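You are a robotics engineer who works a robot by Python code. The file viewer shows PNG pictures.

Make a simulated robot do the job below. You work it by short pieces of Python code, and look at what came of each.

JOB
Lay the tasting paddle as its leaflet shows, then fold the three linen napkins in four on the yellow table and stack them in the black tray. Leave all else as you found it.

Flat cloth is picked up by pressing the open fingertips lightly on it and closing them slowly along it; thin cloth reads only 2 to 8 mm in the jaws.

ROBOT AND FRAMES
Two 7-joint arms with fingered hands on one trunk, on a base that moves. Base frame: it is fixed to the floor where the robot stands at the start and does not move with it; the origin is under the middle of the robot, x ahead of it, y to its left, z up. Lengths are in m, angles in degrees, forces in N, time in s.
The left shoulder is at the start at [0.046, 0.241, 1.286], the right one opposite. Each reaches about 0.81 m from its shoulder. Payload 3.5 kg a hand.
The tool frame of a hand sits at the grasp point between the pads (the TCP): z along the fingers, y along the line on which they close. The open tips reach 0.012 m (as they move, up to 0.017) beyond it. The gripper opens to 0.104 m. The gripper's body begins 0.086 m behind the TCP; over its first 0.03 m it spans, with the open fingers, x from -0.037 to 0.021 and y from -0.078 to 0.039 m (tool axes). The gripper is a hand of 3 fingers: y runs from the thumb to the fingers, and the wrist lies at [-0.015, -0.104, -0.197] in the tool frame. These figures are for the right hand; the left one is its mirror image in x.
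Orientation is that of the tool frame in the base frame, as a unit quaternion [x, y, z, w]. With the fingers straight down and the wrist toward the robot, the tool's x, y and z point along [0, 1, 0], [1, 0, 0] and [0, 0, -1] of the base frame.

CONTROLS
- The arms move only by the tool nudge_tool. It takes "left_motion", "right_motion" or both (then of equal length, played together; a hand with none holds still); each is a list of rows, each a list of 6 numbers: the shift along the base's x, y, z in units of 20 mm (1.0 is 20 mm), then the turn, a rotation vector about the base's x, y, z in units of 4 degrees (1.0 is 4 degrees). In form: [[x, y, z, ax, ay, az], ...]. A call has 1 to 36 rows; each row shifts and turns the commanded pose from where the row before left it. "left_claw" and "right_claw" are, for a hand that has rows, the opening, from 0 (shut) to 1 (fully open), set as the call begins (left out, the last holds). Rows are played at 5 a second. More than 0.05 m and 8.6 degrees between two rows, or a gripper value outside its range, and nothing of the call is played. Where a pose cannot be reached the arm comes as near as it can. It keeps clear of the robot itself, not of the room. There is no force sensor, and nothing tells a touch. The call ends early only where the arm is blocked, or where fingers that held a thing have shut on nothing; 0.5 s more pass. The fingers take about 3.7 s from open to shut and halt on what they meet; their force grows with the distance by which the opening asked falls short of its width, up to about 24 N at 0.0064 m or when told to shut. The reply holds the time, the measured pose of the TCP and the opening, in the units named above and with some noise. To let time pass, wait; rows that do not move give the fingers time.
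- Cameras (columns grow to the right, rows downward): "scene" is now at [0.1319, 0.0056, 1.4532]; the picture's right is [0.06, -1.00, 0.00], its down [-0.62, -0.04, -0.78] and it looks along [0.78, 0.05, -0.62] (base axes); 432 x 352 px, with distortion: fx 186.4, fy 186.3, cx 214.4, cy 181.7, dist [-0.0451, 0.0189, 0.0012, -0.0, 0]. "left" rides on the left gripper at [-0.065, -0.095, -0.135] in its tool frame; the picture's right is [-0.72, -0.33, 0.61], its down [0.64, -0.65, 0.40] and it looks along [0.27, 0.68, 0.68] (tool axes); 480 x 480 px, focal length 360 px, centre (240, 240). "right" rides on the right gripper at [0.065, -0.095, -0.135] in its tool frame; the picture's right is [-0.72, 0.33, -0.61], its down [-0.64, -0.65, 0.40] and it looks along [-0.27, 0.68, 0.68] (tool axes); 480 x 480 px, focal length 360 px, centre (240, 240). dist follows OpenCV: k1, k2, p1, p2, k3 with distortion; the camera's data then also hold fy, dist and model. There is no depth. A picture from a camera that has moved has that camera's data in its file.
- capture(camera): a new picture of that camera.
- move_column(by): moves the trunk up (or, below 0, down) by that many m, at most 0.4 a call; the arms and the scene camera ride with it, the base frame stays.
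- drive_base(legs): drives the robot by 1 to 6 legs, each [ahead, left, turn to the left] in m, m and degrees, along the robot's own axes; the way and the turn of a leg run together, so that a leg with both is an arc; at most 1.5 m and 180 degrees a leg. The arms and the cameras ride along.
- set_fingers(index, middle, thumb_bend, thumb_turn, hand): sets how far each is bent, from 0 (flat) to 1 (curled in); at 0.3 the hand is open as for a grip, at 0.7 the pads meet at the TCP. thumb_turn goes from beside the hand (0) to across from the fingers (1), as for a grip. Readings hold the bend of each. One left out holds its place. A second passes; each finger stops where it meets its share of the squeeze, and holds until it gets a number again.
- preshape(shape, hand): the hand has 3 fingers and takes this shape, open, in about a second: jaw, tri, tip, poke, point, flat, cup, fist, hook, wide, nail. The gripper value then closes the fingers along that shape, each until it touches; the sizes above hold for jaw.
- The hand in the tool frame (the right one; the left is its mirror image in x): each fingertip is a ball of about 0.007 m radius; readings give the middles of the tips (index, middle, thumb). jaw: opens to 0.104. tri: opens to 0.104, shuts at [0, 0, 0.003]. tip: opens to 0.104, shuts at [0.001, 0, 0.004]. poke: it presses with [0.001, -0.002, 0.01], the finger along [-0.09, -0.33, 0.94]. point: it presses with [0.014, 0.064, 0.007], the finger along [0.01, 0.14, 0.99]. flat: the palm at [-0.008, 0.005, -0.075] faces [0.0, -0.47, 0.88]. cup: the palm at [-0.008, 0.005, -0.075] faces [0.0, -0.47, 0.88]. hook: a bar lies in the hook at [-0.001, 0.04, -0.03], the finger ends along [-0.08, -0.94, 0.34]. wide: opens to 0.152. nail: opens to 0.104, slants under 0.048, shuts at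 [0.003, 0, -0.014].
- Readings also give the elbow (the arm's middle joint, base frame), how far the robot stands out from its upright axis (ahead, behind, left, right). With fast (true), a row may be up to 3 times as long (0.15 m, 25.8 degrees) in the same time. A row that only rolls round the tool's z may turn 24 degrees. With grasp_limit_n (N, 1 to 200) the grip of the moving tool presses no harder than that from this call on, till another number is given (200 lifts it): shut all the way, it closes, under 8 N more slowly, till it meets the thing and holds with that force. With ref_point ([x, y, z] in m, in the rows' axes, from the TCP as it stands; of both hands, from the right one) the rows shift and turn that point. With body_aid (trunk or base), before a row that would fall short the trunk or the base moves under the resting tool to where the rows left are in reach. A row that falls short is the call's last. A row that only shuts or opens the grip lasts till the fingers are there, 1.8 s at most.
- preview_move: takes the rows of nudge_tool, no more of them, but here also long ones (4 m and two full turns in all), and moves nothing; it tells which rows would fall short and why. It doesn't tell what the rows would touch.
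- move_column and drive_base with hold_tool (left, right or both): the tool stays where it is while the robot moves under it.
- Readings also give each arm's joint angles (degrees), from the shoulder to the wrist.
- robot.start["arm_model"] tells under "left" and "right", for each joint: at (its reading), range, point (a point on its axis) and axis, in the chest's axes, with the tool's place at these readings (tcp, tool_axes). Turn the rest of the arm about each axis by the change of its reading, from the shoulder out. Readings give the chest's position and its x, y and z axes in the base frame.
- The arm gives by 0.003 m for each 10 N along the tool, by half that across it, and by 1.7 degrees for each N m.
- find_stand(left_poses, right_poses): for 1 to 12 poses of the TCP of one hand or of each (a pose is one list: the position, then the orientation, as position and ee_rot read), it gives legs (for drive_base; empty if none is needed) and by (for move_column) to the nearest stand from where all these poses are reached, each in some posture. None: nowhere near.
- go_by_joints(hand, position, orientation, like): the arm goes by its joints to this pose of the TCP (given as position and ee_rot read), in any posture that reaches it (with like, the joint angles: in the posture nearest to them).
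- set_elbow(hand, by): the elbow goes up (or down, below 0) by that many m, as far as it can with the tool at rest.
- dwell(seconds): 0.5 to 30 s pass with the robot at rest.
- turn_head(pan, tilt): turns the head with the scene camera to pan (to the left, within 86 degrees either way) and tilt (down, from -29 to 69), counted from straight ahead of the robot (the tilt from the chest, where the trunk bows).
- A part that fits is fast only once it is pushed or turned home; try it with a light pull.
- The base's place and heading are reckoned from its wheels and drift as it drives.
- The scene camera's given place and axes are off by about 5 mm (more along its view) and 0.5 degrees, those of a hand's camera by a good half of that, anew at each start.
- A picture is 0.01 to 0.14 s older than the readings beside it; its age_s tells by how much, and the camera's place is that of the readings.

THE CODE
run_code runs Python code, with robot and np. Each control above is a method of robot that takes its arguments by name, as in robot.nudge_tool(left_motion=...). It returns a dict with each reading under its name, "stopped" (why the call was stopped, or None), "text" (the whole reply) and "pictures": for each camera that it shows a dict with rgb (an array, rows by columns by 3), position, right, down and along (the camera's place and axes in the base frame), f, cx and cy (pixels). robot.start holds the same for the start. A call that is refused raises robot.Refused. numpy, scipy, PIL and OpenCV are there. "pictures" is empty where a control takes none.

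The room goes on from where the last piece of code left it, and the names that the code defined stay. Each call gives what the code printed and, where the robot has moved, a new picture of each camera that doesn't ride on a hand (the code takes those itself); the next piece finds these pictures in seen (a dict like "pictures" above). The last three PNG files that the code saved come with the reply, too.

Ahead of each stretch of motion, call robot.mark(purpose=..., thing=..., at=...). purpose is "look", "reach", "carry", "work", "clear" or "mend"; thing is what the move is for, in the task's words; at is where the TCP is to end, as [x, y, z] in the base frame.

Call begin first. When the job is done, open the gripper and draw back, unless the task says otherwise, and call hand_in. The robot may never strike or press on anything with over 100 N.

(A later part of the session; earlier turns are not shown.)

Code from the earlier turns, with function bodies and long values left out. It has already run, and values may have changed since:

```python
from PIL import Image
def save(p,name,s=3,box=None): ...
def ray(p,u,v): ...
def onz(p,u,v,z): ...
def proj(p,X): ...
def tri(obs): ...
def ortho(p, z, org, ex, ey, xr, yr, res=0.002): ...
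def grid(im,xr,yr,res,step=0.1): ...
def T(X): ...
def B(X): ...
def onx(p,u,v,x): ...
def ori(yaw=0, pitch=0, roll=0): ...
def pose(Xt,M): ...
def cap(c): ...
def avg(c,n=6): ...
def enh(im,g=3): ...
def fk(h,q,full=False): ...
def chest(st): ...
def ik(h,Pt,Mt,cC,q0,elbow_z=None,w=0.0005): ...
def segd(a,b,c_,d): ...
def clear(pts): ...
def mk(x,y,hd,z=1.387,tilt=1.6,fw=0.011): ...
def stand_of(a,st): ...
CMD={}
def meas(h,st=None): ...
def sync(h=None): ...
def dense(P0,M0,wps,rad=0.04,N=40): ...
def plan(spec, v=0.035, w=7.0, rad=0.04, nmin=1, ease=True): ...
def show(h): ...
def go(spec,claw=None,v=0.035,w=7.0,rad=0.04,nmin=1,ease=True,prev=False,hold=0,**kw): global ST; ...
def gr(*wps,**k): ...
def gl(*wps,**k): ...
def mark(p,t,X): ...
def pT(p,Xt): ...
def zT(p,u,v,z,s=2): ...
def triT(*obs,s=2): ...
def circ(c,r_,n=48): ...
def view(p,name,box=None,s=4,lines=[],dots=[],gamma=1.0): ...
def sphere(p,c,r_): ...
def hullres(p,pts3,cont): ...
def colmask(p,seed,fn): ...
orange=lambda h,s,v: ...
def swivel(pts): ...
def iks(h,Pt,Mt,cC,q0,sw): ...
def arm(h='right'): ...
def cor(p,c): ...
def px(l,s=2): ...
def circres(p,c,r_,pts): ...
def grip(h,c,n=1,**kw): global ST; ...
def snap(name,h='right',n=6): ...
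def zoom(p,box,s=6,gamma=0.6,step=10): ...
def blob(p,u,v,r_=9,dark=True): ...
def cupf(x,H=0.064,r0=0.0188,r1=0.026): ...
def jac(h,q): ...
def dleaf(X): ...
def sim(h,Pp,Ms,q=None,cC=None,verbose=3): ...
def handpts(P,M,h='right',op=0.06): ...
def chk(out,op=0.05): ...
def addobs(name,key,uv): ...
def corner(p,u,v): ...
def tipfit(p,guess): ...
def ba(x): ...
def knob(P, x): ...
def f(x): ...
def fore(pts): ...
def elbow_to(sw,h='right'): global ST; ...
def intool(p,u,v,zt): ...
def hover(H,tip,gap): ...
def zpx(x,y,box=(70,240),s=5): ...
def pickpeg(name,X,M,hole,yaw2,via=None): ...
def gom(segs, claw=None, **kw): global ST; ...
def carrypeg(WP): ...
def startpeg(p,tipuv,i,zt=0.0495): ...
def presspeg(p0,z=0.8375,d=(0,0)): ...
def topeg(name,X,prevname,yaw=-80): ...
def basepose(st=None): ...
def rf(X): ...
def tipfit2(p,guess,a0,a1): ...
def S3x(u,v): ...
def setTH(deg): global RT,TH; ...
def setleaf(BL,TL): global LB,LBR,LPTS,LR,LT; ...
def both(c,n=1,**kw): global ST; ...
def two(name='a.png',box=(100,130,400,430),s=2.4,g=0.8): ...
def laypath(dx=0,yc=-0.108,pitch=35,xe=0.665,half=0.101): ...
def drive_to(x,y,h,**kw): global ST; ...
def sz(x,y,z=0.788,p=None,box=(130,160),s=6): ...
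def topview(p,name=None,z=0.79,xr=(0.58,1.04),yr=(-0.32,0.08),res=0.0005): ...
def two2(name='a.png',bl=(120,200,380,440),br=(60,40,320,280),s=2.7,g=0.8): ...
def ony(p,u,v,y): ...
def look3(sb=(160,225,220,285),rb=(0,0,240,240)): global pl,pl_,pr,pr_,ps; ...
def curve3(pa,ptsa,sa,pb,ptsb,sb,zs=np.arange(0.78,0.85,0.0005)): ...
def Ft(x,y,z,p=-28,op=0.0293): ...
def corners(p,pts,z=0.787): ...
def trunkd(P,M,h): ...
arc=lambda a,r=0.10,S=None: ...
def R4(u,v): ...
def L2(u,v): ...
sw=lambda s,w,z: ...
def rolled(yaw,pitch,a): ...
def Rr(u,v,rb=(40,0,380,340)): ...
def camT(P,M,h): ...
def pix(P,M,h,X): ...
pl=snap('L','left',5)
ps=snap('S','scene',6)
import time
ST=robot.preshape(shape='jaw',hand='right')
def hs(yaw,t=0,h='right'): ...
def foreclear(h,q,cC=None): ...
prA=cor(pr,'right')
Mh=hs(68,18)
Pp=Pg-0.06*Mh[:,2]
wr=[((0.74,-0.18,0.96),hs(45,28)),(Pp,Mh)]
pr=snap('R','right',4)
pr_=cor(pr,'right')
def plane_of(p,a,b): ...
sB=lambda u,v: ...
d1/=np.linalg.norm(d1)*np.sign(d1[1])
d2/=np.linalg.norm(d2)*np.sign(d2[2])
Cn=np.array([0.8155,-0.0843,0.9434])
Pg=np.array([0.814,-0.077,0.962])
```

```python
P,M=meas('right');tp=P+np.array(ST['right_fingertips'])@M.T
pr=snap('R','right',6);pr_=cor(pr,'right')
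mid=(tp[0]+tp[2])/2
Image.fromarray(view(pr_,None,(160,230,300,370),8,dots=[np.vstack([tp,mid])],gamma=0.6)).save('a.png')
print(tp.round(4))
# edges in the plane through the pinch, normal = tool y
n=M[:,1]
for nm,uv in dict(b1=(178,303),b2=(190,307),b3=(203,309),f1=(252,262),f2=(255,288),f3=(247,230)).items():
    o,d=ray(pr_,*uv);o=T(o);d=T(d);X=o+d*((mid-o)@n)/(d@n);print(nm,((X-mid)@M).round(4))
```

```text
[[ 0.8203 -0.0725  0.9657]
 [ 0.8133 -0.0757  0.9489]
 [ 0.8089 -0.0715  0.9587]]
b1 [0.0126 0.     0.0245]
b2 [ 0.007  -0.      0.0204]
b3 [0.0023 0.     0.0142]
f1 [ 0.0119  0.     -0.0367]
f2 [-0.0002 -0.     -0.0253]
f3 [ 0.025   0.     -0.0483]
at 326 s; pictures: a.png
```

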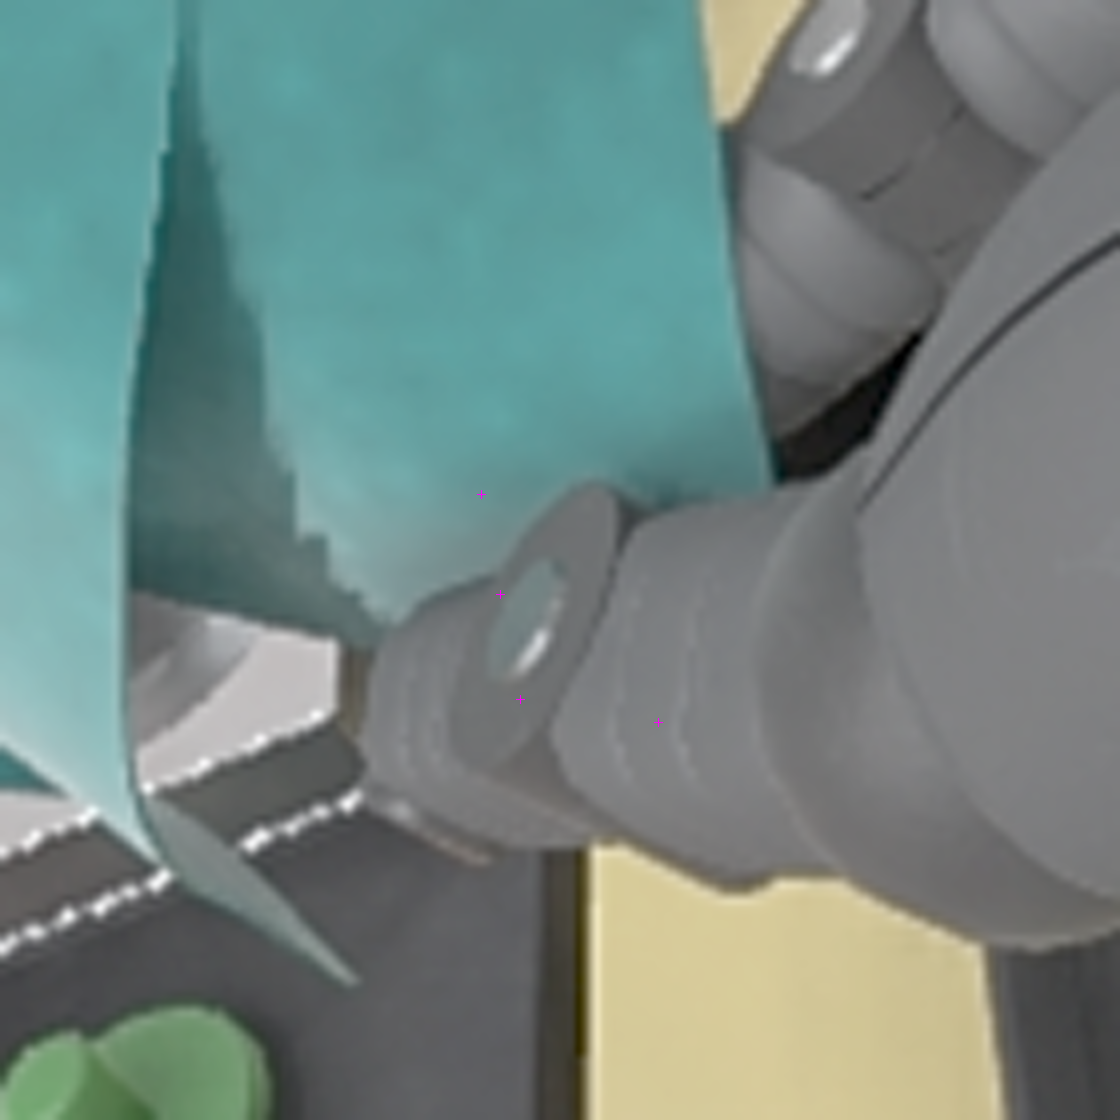

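```python
wr=[((0.805,-0.11,1.04),ori(-5,20,45)),((0.82,-0.16,1.15),ori(10,35,15)),((0.84,-0.16,1.21),ori(10,42,5))]
wl=[((0.86,-0.04,1.13),ori(-83,15)),((0.855,-0.025,1.12),ori(-78,15)),((0.85,-0.03,1.10),ori(-72,15))]
o=plan({'left':wl,'right':wr},v=0.02)
sim('right',o['right'][1],o['right'][2],verbose=4);sim('left',o['left'][1],o['left'][2],verbose=6)
print(np.linalg.norm(o['left'][1]-o['right'][1],axis=1).round(3))
mark('mend','teal napkin',wr[-1][0])
go({'left':wl,'right':wr},v=0.02)
print(ST['right_fingertips'])
look3(rb=(0,0,480,480))
Image.fromarray(zoom(ps,(140,90,260,210),8)).save('s.png')
```

```text
0 [ 0.814 -0.077  0.962] [ 12.  12. -46.  96. -26. -24. 121.] err 0.000 sw 21 elb [ 0.45 -0.41  1.02] leaf: fore 0.141 hand 0.124 cam 0.179
4 [ 0.808 -0.104  1.025] [ 24.  20. -55. 116. -16. -58. 103.] err 0.000 sw 35 elb [ 0.5  -0.45  1.04] leaf: fore 0.204 hand 0.142 cam 0.228
8 [ 0.813 -0.136  1.096] [ 37.  23. -58. 126. -10. -75.  84.] err 0.000 sw 44 elb [ 0.55 -0.47  1.08] leaf: fore 0.244 hand 0.142 cam 0.260
12 [ 0.826 -0.16   1.168] [ 51.  25. -59. 131.  -5. -85.  69.] err 0.000 sw 52 elb [ 0.6  -0.47  1.13] leaf: fore 0.237 hand 0.170 cam 0.282
15 [ 0.84 -0.16  1.21] [ 57.  23. -60. 129.  -5. -88.  63.] err 0.000 sw 55 elb [ 0.62 -0.46  1.15] leaf: fore 0.231 hand 0.205 cam 0.296
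0 [ 0.86 -0.06  1.13] [ 76.  33. -64.  80. 109. -65. -48.] err 0.000 sw -69 elb [0.64 0.26 1.24] leaf: fore 0.443 hand 0.230 cam 0.384
6 [ 0.859 -0.037  1.128] [ 75.  38. -64.  83. 109. -63. -46.] err 0.000 sw -70 elb [0.63 0.27 1.24] leaf: fore 0.460 hand 0.249 cam 0.399
12 [ 0.853 -0.027  1.114] [ 73.  42. -65.  90. 105. -57. -39.] err 0.000 sw -72 elb [0.61 0.29 1.23] leaf: fore 0.459 hand 0.253 cam 0.396
15 [ 0.85 -0.03  1.1 ] [ 71.  44. -67.  94. 100. -52. -33.] err 0.000 sw -73 elb [0.61 0.3  1.23] leaf: fore 0.447 hand 0.246 cam 0.383
[0.175 0.167 0.153 0.141 0.131 0.123 0.117 0.115 0.116 0.121 0.129 0.137 0.146 0.155 0.166 0.171]
left P [ 0.8508 -0.0307  1.0991] yaw/pitch/roll [-72.1  14.9  -0.2] err [ 0.8 -0.7 -0.9] mm 0.2 w 0.0 elb [0.607 0.297 1.228] q [ 71.  43. -66.  93. 100. -53. -33.] chest z 1.3096
right P [ 0.8394 -0.1594  1.2092] yaw/pitch/roll [10.  41.9  5. ] err [-0.6  0.6 -0.8] mm 0.1 w 0.0 elb [ 0.621 -0.462  1.151] q [ 58.  22. -60. 130.  -5. -89.  64.] chest z 1.3096
[[0.005, 0.0018, 0.0044], [-0.0103, -0.001, 0.0041], [-0.0014, -0.0063, 0.0036]]
at 330 s; pictures: scene, a.png, s.png
```

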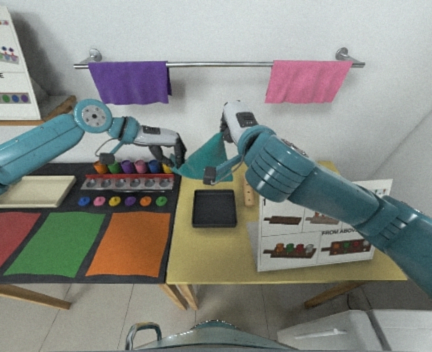

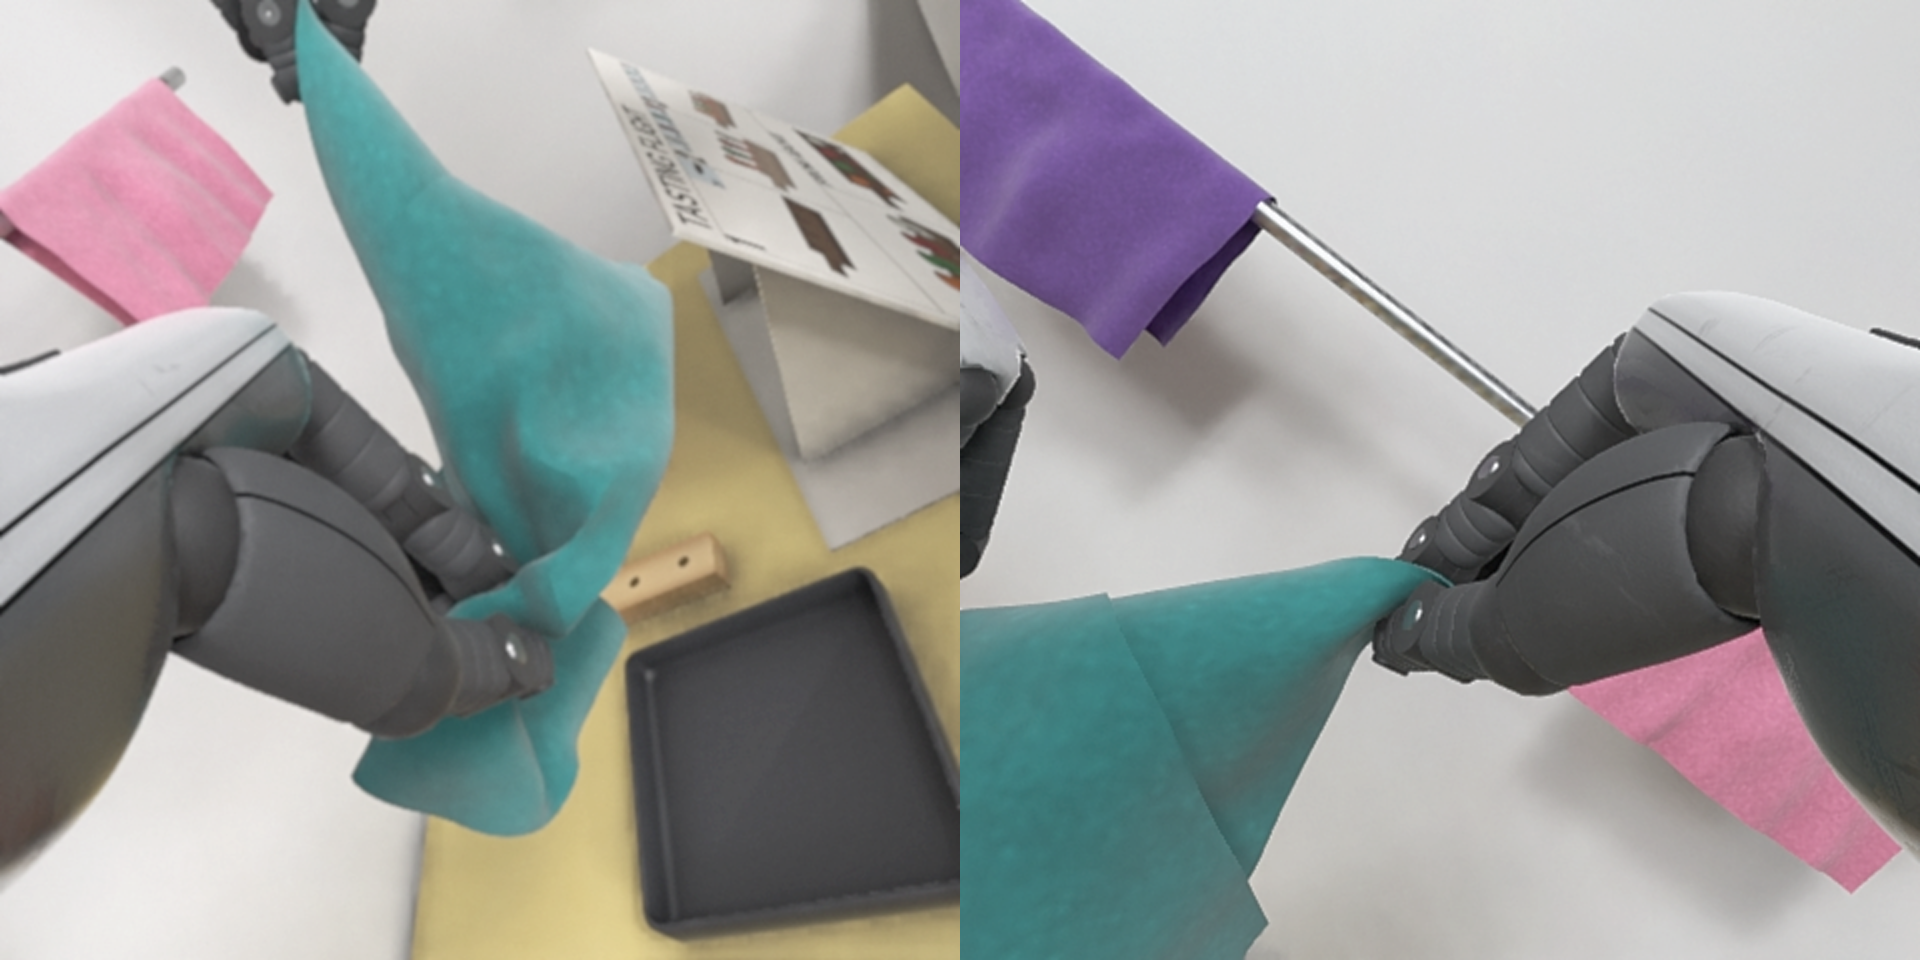

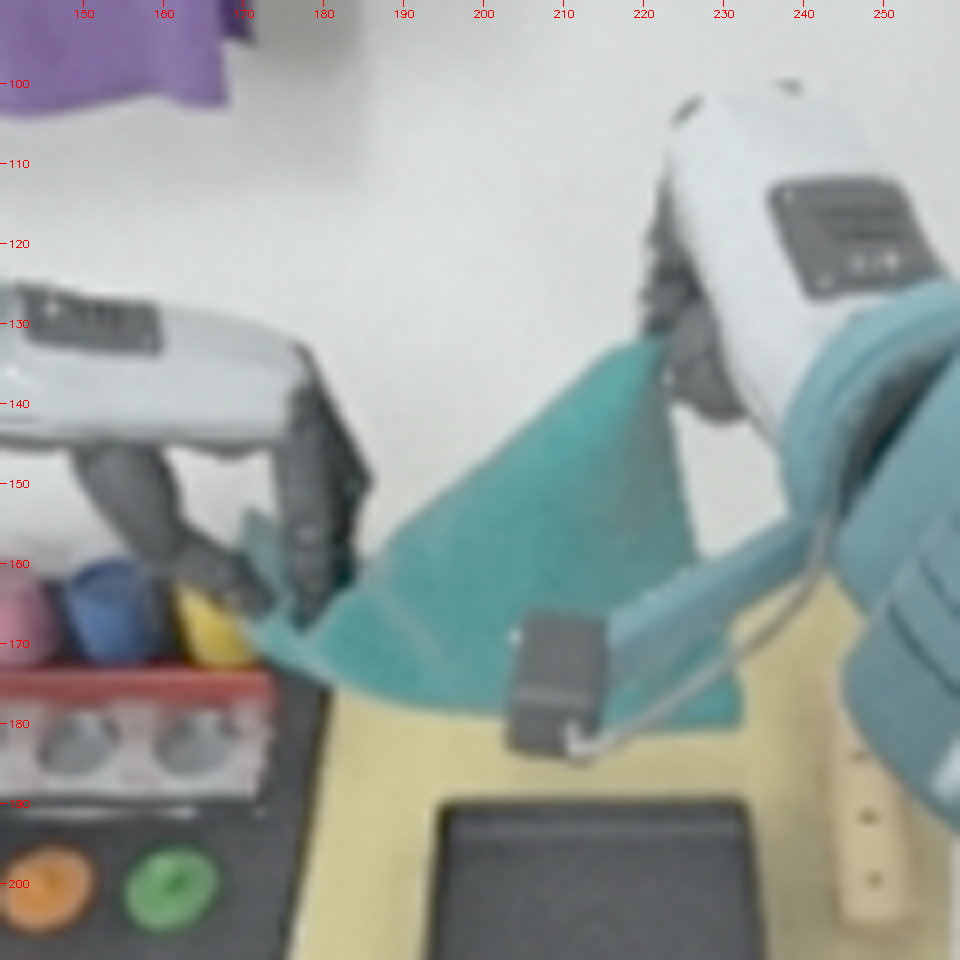

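```python
mark('clear','teal napkin',(0.80,0.03,1.03))
gl(((0.848,-0.06,1.09),ori(-68,15)),v=0.008,ease=False,claw=0.45)
wl=[((0.84,-0.02,1.11),ori(-55,15)),((0.80,0.03,1.04),ori(-10,15,-35))]
o=plan({'left':wl},v=0.02);sim('left',o['left'][1],o['left'][2],verbose=4)
print(pix(*wl[-1],'left',np.array([[0.84,-0.16,1.0],[0.84,-0.16,0.88],[0.84,-0.16,1.2]])))
gl(*wl,v=0.02)
look3(rb=(0,0,480,480))
Image.fromarray(zoom(ps,(160,110,280,230),8)).save('s.png')
```

```text
left P [ 0.8486 -0.0611  1.0891] yaw/pitch/roll [-68.2  14.9  -0. ] err [ 0.6 -1.1 -0.9] mm 0.2 w 0.0456 elb [0.615 0.287 1.227] q [ 72.  41. -70.  97.  91. -48. -22.] chest z 1.3099
0 [ 0.848 -0.06   1.09 ] [ 72.  41. -70.  97.  91. -47. -21.] err 0.000 sw -75 elb [0.61 0.29 1.23] leaf: fore 0.414 hand 0.214 cam 0.348
4 [ 0.834 -0.013  1.098] [ 69.  53. -70. 112.  73. -41.  11.] err 0.000 sw -79 elb [0.57 0.34 1.24] leaf: fore 0.452 hand 0.261 cam 0.373
8 [0.815 0.011 1.067] [ 55.  61. -65. 119.  51. -34.  48.] err 0.000 sw -80 elb [0.52 0.36 1.21] leaf: fore 0.462 hand 0.278 cam 0.374
12 [0.8  0.03 1.04] [ 37.  63. -55. 124.  31. -34.  78.] err 0.000 sw -79 elb [0.48 0.37 1.19] leaf: fore 0.470 hand 0.296 cam 0.377
[[ 476.  229.]
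 [ 447.  338.]
 [ 577. -158.]]
left P [0.8006 0.0295 1.039 ] yaw/pitch/roll [-10.3  15.1 -35.1] err [ 0.6 -0.5 -1. ] mm 0.3 w 0.0456 elb [0.483 0.369 1.184] q [ 36.  63. -54. 124.  32. -34.  77.] chest z 1.3096
at 337 s; pictures: scene, a.png, s.png
```

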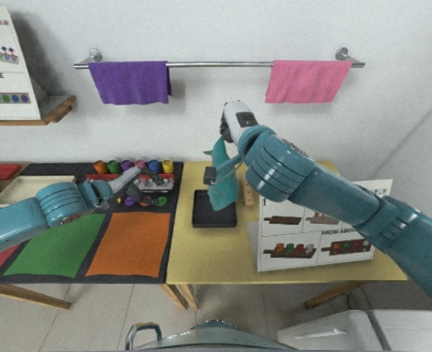

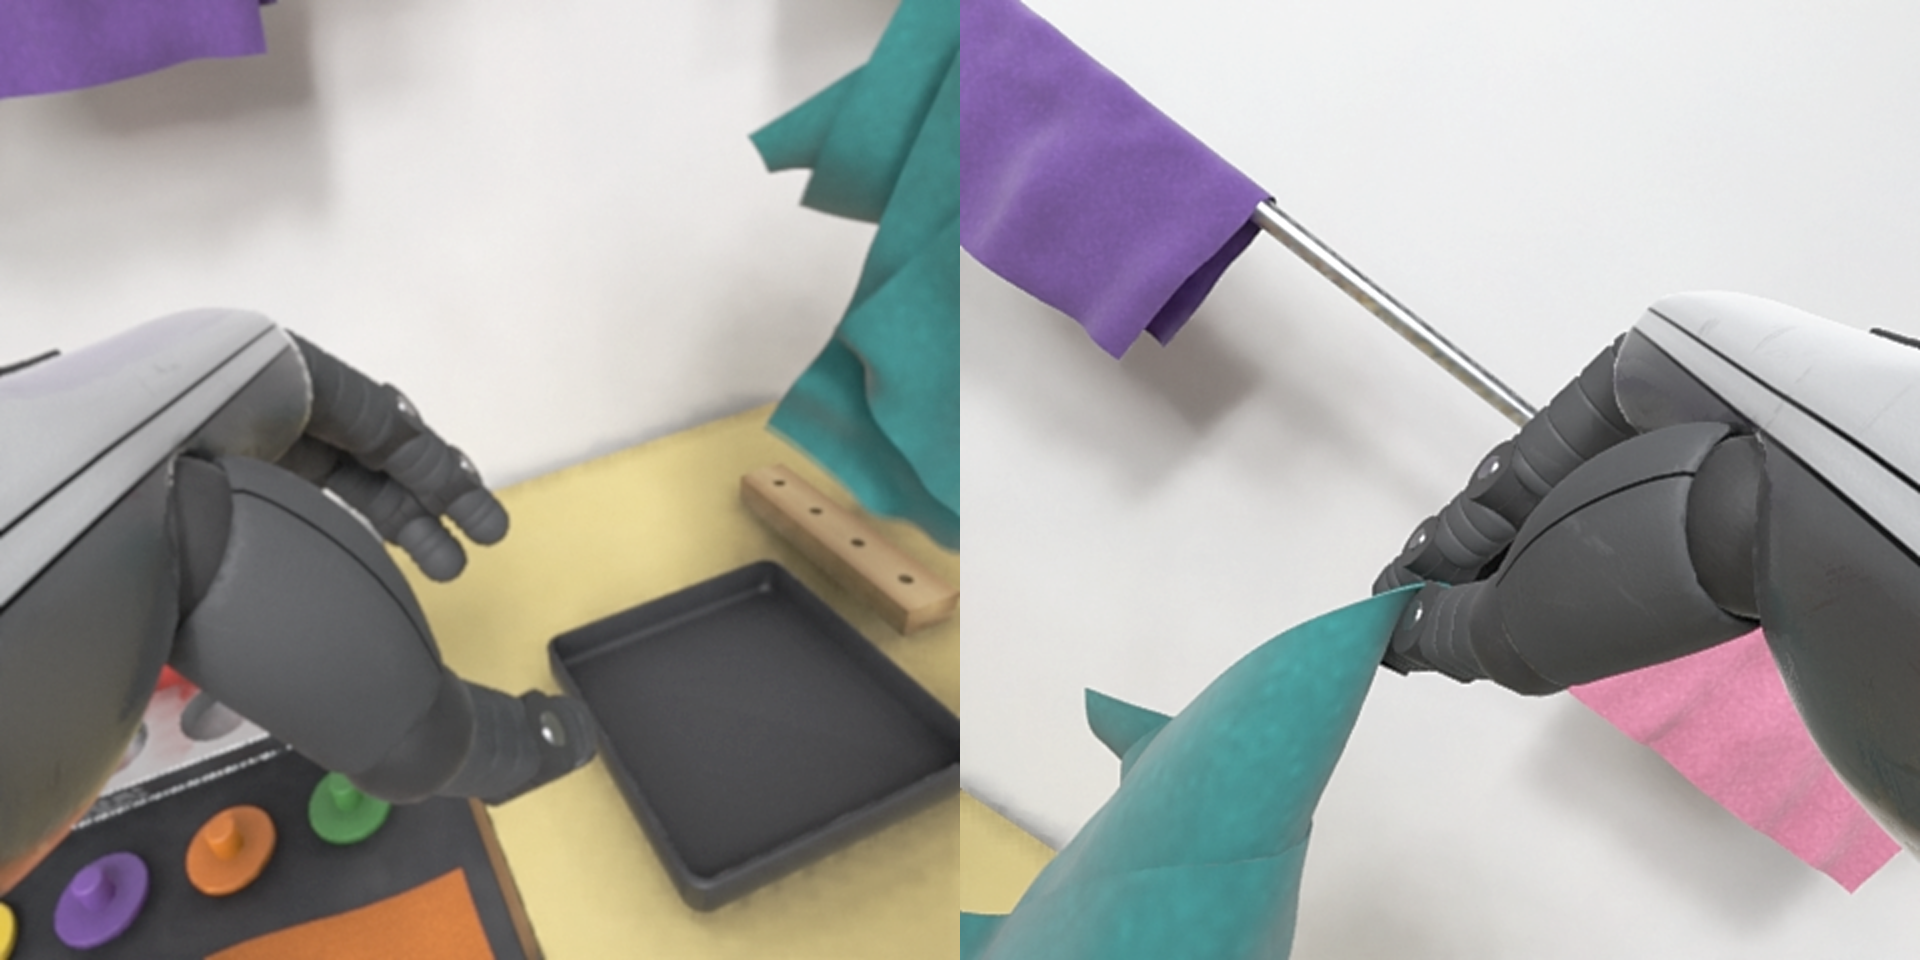

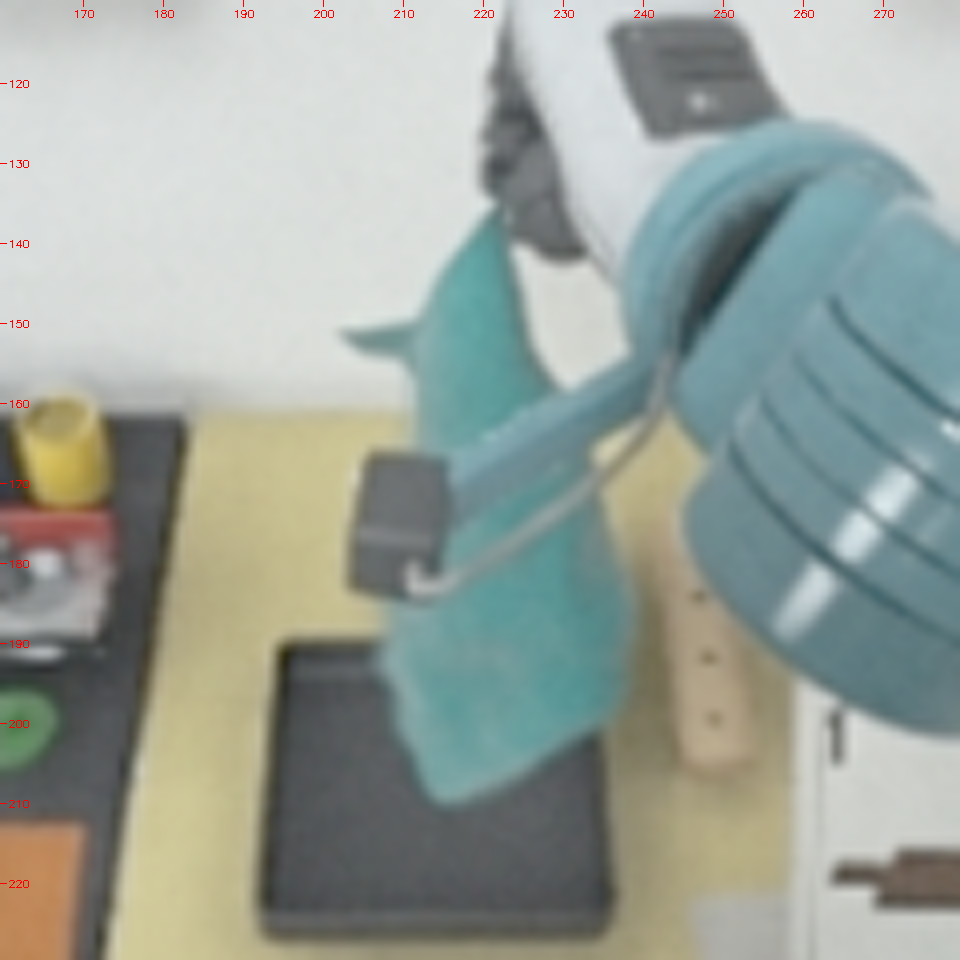

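```python
Xc=np.array([[0.84,-0.16,1.05],[0.84,-0.16,0.90],[0.84,-0.16,1.2]])
for P,M in (((0.83,0.02,1.06),ori(-45,20,-35)),((0.82,0.02,1.05),ori(-50,30,-35)),((0.82,0.0,1.06),ori(-45,30,-25))):
    print(pix(P,M,'left',Xc).tolist())
P,M=(0.82,0.02,1.05),ori(-50,30,-35)
o=plan({'left':[(P,M)]});sim('left',o['left'][1],o['left'][2],verbose=4);
```

```text
[[373.0, 188.0], [369.0, 323.0], [381.0, -36.0]]
[[365.0, 199.0], [369.0, 343.0], [358.0, -6.0]]
[[372.0, 198.0], [405.0, 347.0], [326.0, -17.0]]
0 [0.8  0.03 1.04] [ 36.  63. -53. 124.  31. -34.  77.] err 0.000 sw -78 elb [0.48 0.37 1.18] leaf: fore 0.470 hand 0.296 cam 0.377
4 [0.812 0.024 1.046] [ 68.  65. -89. 109. 117.  -7.  -7.] err 0.000 sw -96 elb [0.52 0.37 1.24] leaf: fore 0.489 hand 0.289 cam 0.405
7 [0.82 0.02 1.05] [ 48.  58. -60.  97. 132. -30. -35.] err 0.000 sw -81 elb [0.52 0.35 1.19] leaf: fore 0.496 hand 0.285 cam 0.419
at 337 s; pictures: none, as the robot has not moved
```

```python
P,M=CMD['left']
for X0 in ((0.92,-0.10),(0.90,-0.08)): print(pix(P,M,'left',np.array([[*X0,z] for z in (1.2,1.05,0.9)])).tolist())
wr=[((0.91,-0.10,1.19),ori(12,42,0))]
o=plan({'right':wr},v=0.02);sim('right',o['right'][1],o['right'][2],verbose=4)
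mark('mend','teal napkin',wr[-1][0])
gr(*wr,v=0.025,hold=3)
look3(rb=(0,0,480,480))
Image.fromarray(zoom(ps,(160,110,260,220),9)).save('s.png')
Image.fromarray(view(pl,None,(230,0,480,330),3.6,gamma=0.6)).save('b.png')
```

```text
[[350.0, -93.0], [345.0, 153.0], [342.0, 291.0]]
[[339.0, -99.0], [336.0, 167.0], [335.0, 310.0]]
0 [ 0.84 -0.16  1.21] [ 58.  23. -60. 129.  -5. -88.  63.] err 0.000 sw 55 elb [ 0.62 -0.46  1.15] leaf: fore 0.231 hand 0.205 cam 0.296
4 [ 0.892 -0.116  1.195] [ 61.  15. -63. 113.  -7. -79.  62.] err 0.000 sw 55 elb [ 0.64 -0.43  1.16] leaf: fore 0.221 hand 0.225 cam 0.285
6 [ 0.91 -0.1   1.19] [ 63.  13. -64. 107.  -7. -76.  62.] err 0.000 sw 56 elb [ 0.64 -0.41  1.17] leaf: fore 0.220 hand 0.233 cam 0.285
right P [ 0.9093 -0.0998  1.1893] yaw/pitch/roll [11.8 42.1  0.3] err [-0.7  0.2 -0.7] mm 0.4 w 0.0 elb [ 0.642 -0.411  1.164] q [ 62.  12. -64. 107.  -7. -76.  62.] chest z 1.3091
at 341 s; pictures: scene, a.png, s.png, b.png
```

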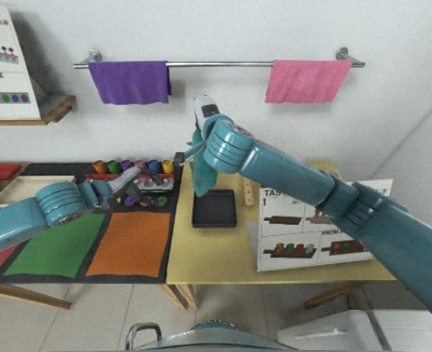

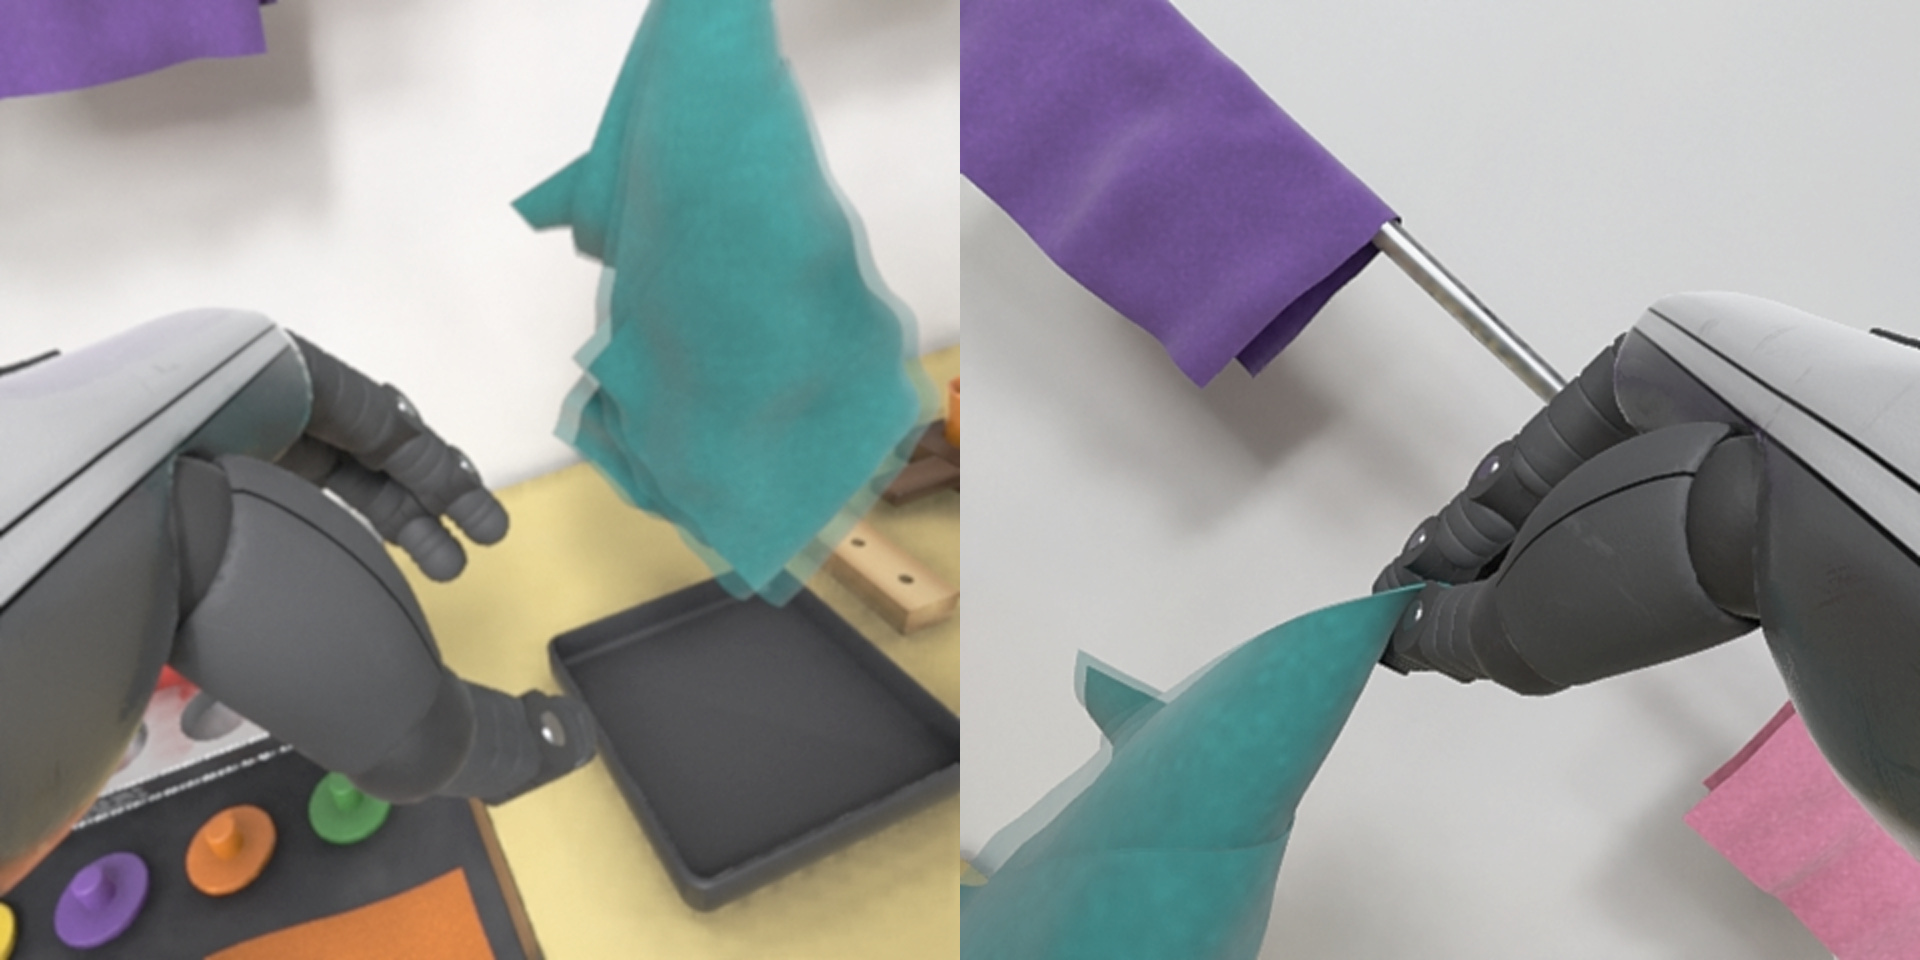

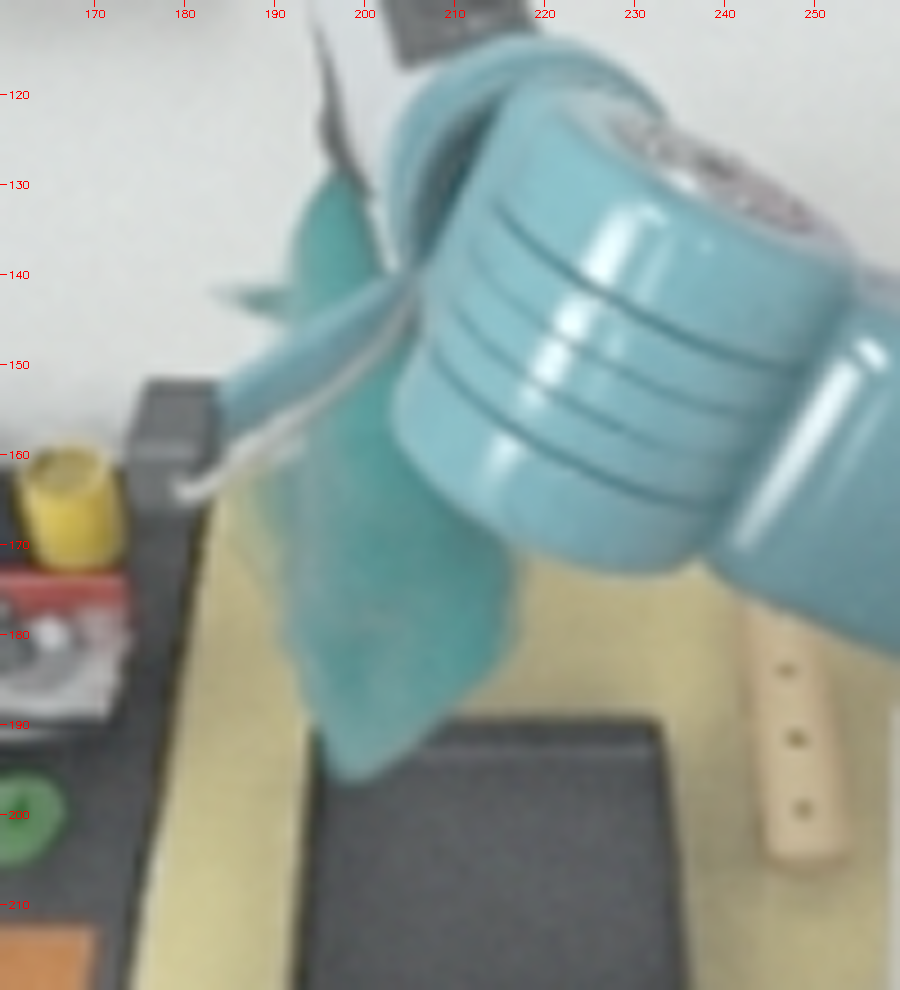

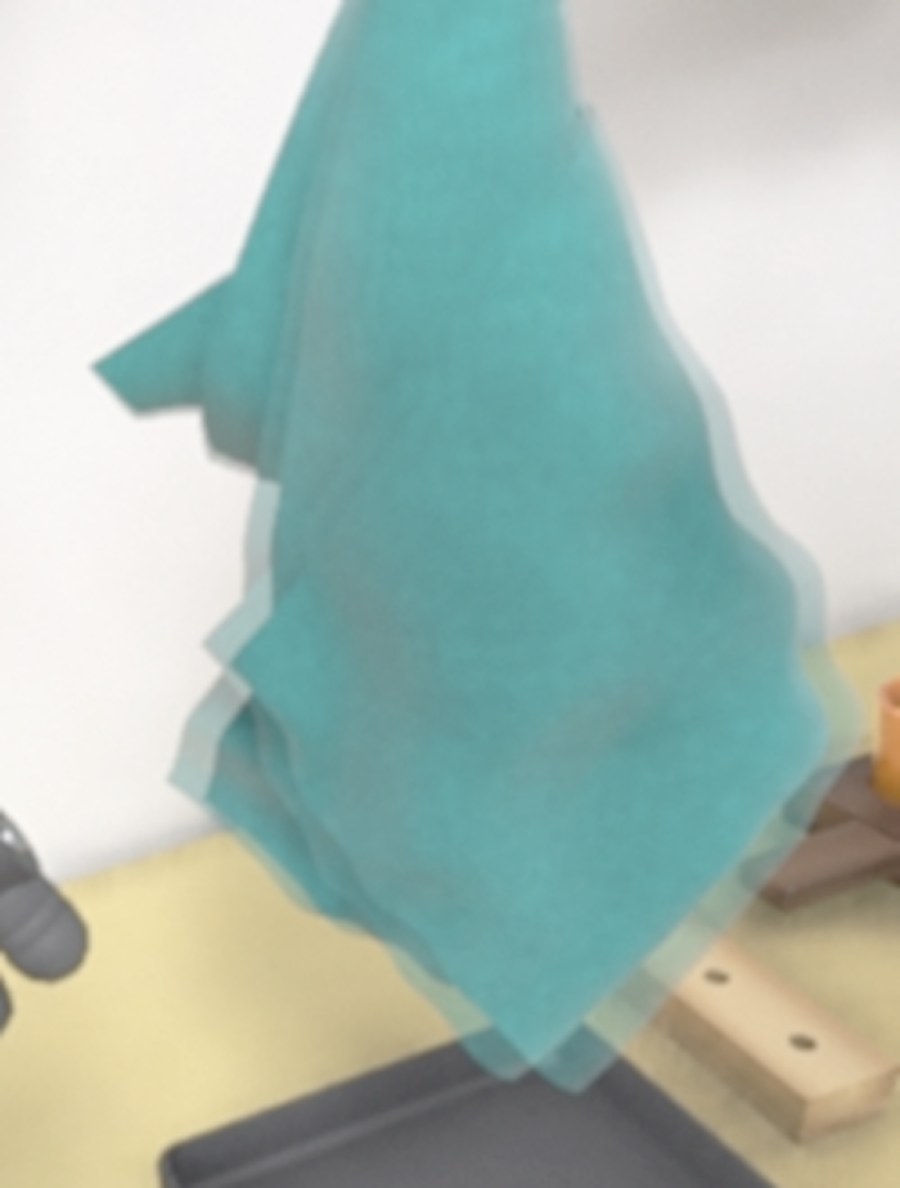

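```python
time.sleep(2.5)
pl=snap('L','left',3);plA=cor(pl,'left');psA=snap('S','scene',6);pr=snap('R','right',2);prA=cor(pr,'right')
Image.fromarray(zoom(plA,(240,60,480,310),4.6,gamma=0.6)).save('b.png')
Image.fromarray(zoom(psA,(175,130,225,205),14,gamma=0.8)).save('s.png')
```

```text
at 342 s; pictures: b.png, s.png
```

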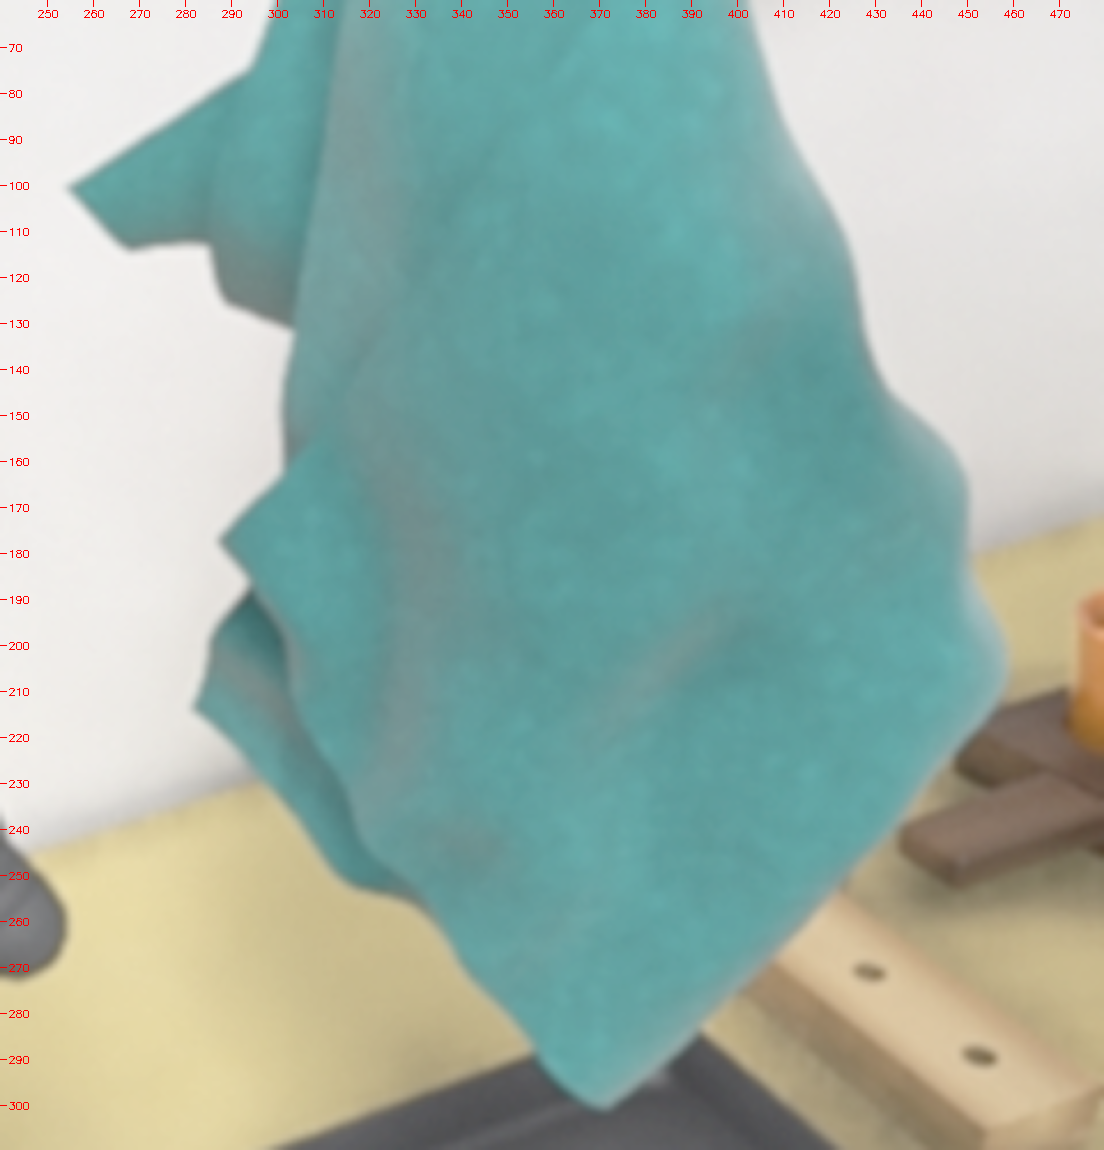

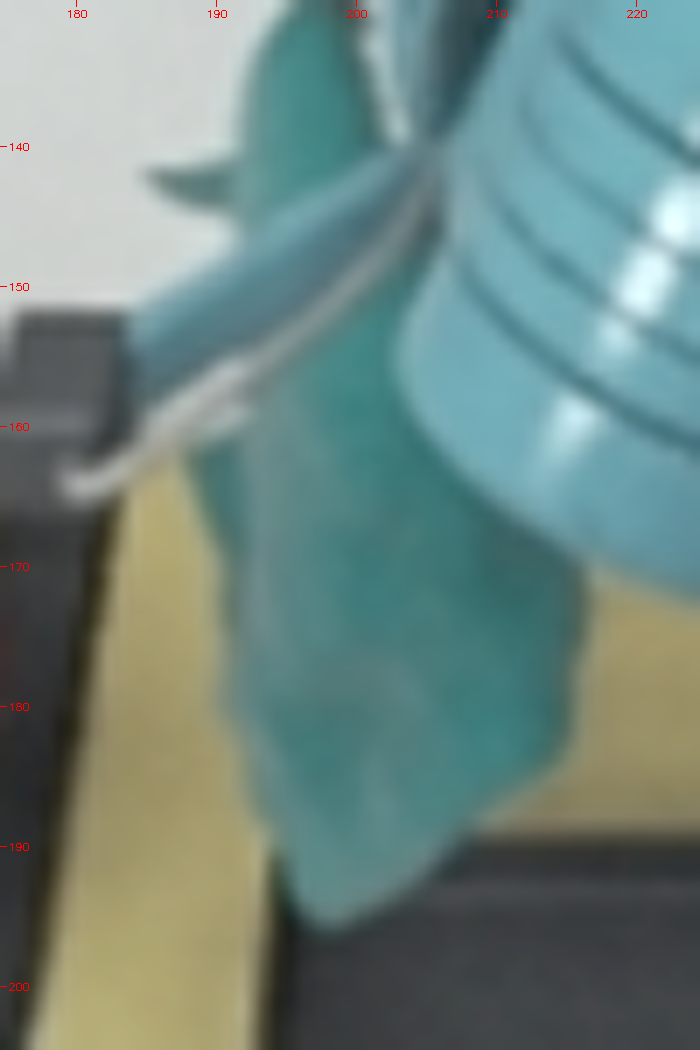

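```python
for uv in ((287.5,177),(282,214),(255,101),(370,300)):
    for sv in ([(188,161)] if uv[1] in (177,214) else [(184.5,142)] if uv[1]==101 else [(198,196)]):
        X,e=tri([(plA,*uv),(psA,*sv)]);print(uv,T(X).round(3),e)
for yw,t in ((-45,20),(-60,25)):
    M=hs(yw,t,'left');P=np.array([0.93,-0.055,1.04])-0.08*M[:,2]
    o=plan({'left':[(P,M)]},v=0.02);q=sim('left',o['left'][1],o['left'][2],verbose=3);print(foreclear('left',q),pix(P,M,'left',np.array([[0.93,-0.055,1.04]])))
```

```text
(287.5, 177) [ 0.922 -0.046  1.044] [0.0036, 0.0036]
(282, 214) [ 0.947 -0.043  1.008] [0.0138, 0.0138]
(255, 101) [ 0.954 -0.038  1.098] [0.0034, 0.0034]
(370, 300) [ 0.847 -0.076  0.957] [0.0006, 0.0006]
0 [0.8  0.03 1.04] [ 36.  63. -53. 124.  31. -35.  77.] err 0.000 sw -78 elb [0.48 0.37 1.18] leaf: fore 0.470 hand 0.296 cam 0.377
3 [0.822 0.021 1.048] [ 26.  55. -44. 124.  16. -38.  95.] err 0.000 sw -69 elb [0.47 0.35 1.14] leaf: fore 0.450 hand 0.286 cam 0.360
6 [0.848 0.01  1.057] [ 17.  42. -35. 122.   0. -45. 108.] err 0.000 sw -52 elb [0.46 0.3  1.08] leaf: fore 0.416 hand 0.277 cam 0.339
9 [ 0.874 -0.001  1.066] [ 14.  26. -30. 119. -14. -51. 118.] err 0.000 sw -33 elb [0.46 0.23 1.04] leaf: fore 0.373 hand 0.272 cam 0.317
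10 [ 0.877 -0.002  1.067] [ 14.  24. -30. 119. -16. -51. 119.] err 0.000 sw -31 elb [0.46 0.22 1.04] leaf: fore 0.367 hand 0.272 cam 0.315
(np.float64(0.347), array([0.456, 0.22 , 1.035]), array([0.668, 0.059, 1.121])) [[324. 344.]]
0 [0.8  0.03 1.04] [ 36.  63. -53. 124.  31. -35.  77.] err 0.000 sw -78 elb [0.48 0.37 1.18] leaf: fore 0.470 hand 0.296 cam 0.377
3 [0.835 0.022 1.053] [ 31.  56. -46. 120.  24. -36.  91.] err 0.000 sw -70 elb [0.49 0.35 1.15] leaf: fore 0.453 hand 0.288 cam 0.364
6 [0.877 0.012 1.068] [ 26.  44. -38. 115.  16. -40. 104.] err 0.000 sw -57 elb [0.49 0.31 1.11] leaf: fore 0.425 hand 0.285 cam 0.352
8 [0.894 0.008 1.074] [ 25.  39. -35. 113.  12. -42. 109.] err 0.000 sw -51 elb [0.5  0.29 1.09] leaf: fore 0.410 hand 0.286 cam 0.348
(np.float64(0.422), array([0.496, 0.288, 1.089]), array([0.711, 0.116, 1.143])) [[324. 344.]]
at 342 s; pictures: none, as the robot has not moved
```

```python
Ml=hs(-58,25,'left');P=np.array([0.925,-0.052,1.04])-0.08*Ml[:,2]
mark('mend','corner of the teal napkin',(0.925,-0.052,1.04))
gl((P,Ml),v=0.02,claw=0.3)
pl=snap('L','left',3);plB=cor(pl,'left')
Image.fromarray(zoom(plB,(220,130,480,480),3.6,gamma=0.6)).save('b.png')
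```

```text
left P [0.8867 0.0089 1.0733] yaw/pitch/roll [ 31.8  -0.  -64.9] err [ 0.1 -0.6 -0.5] mm 0.2 w 0.0321 elb [0.489 0.284 1.084] q [ 23.  38. -34. 115.   9. -44. 110.] chest z 1.3101
at 345 s; pictures: scene, b.png
```

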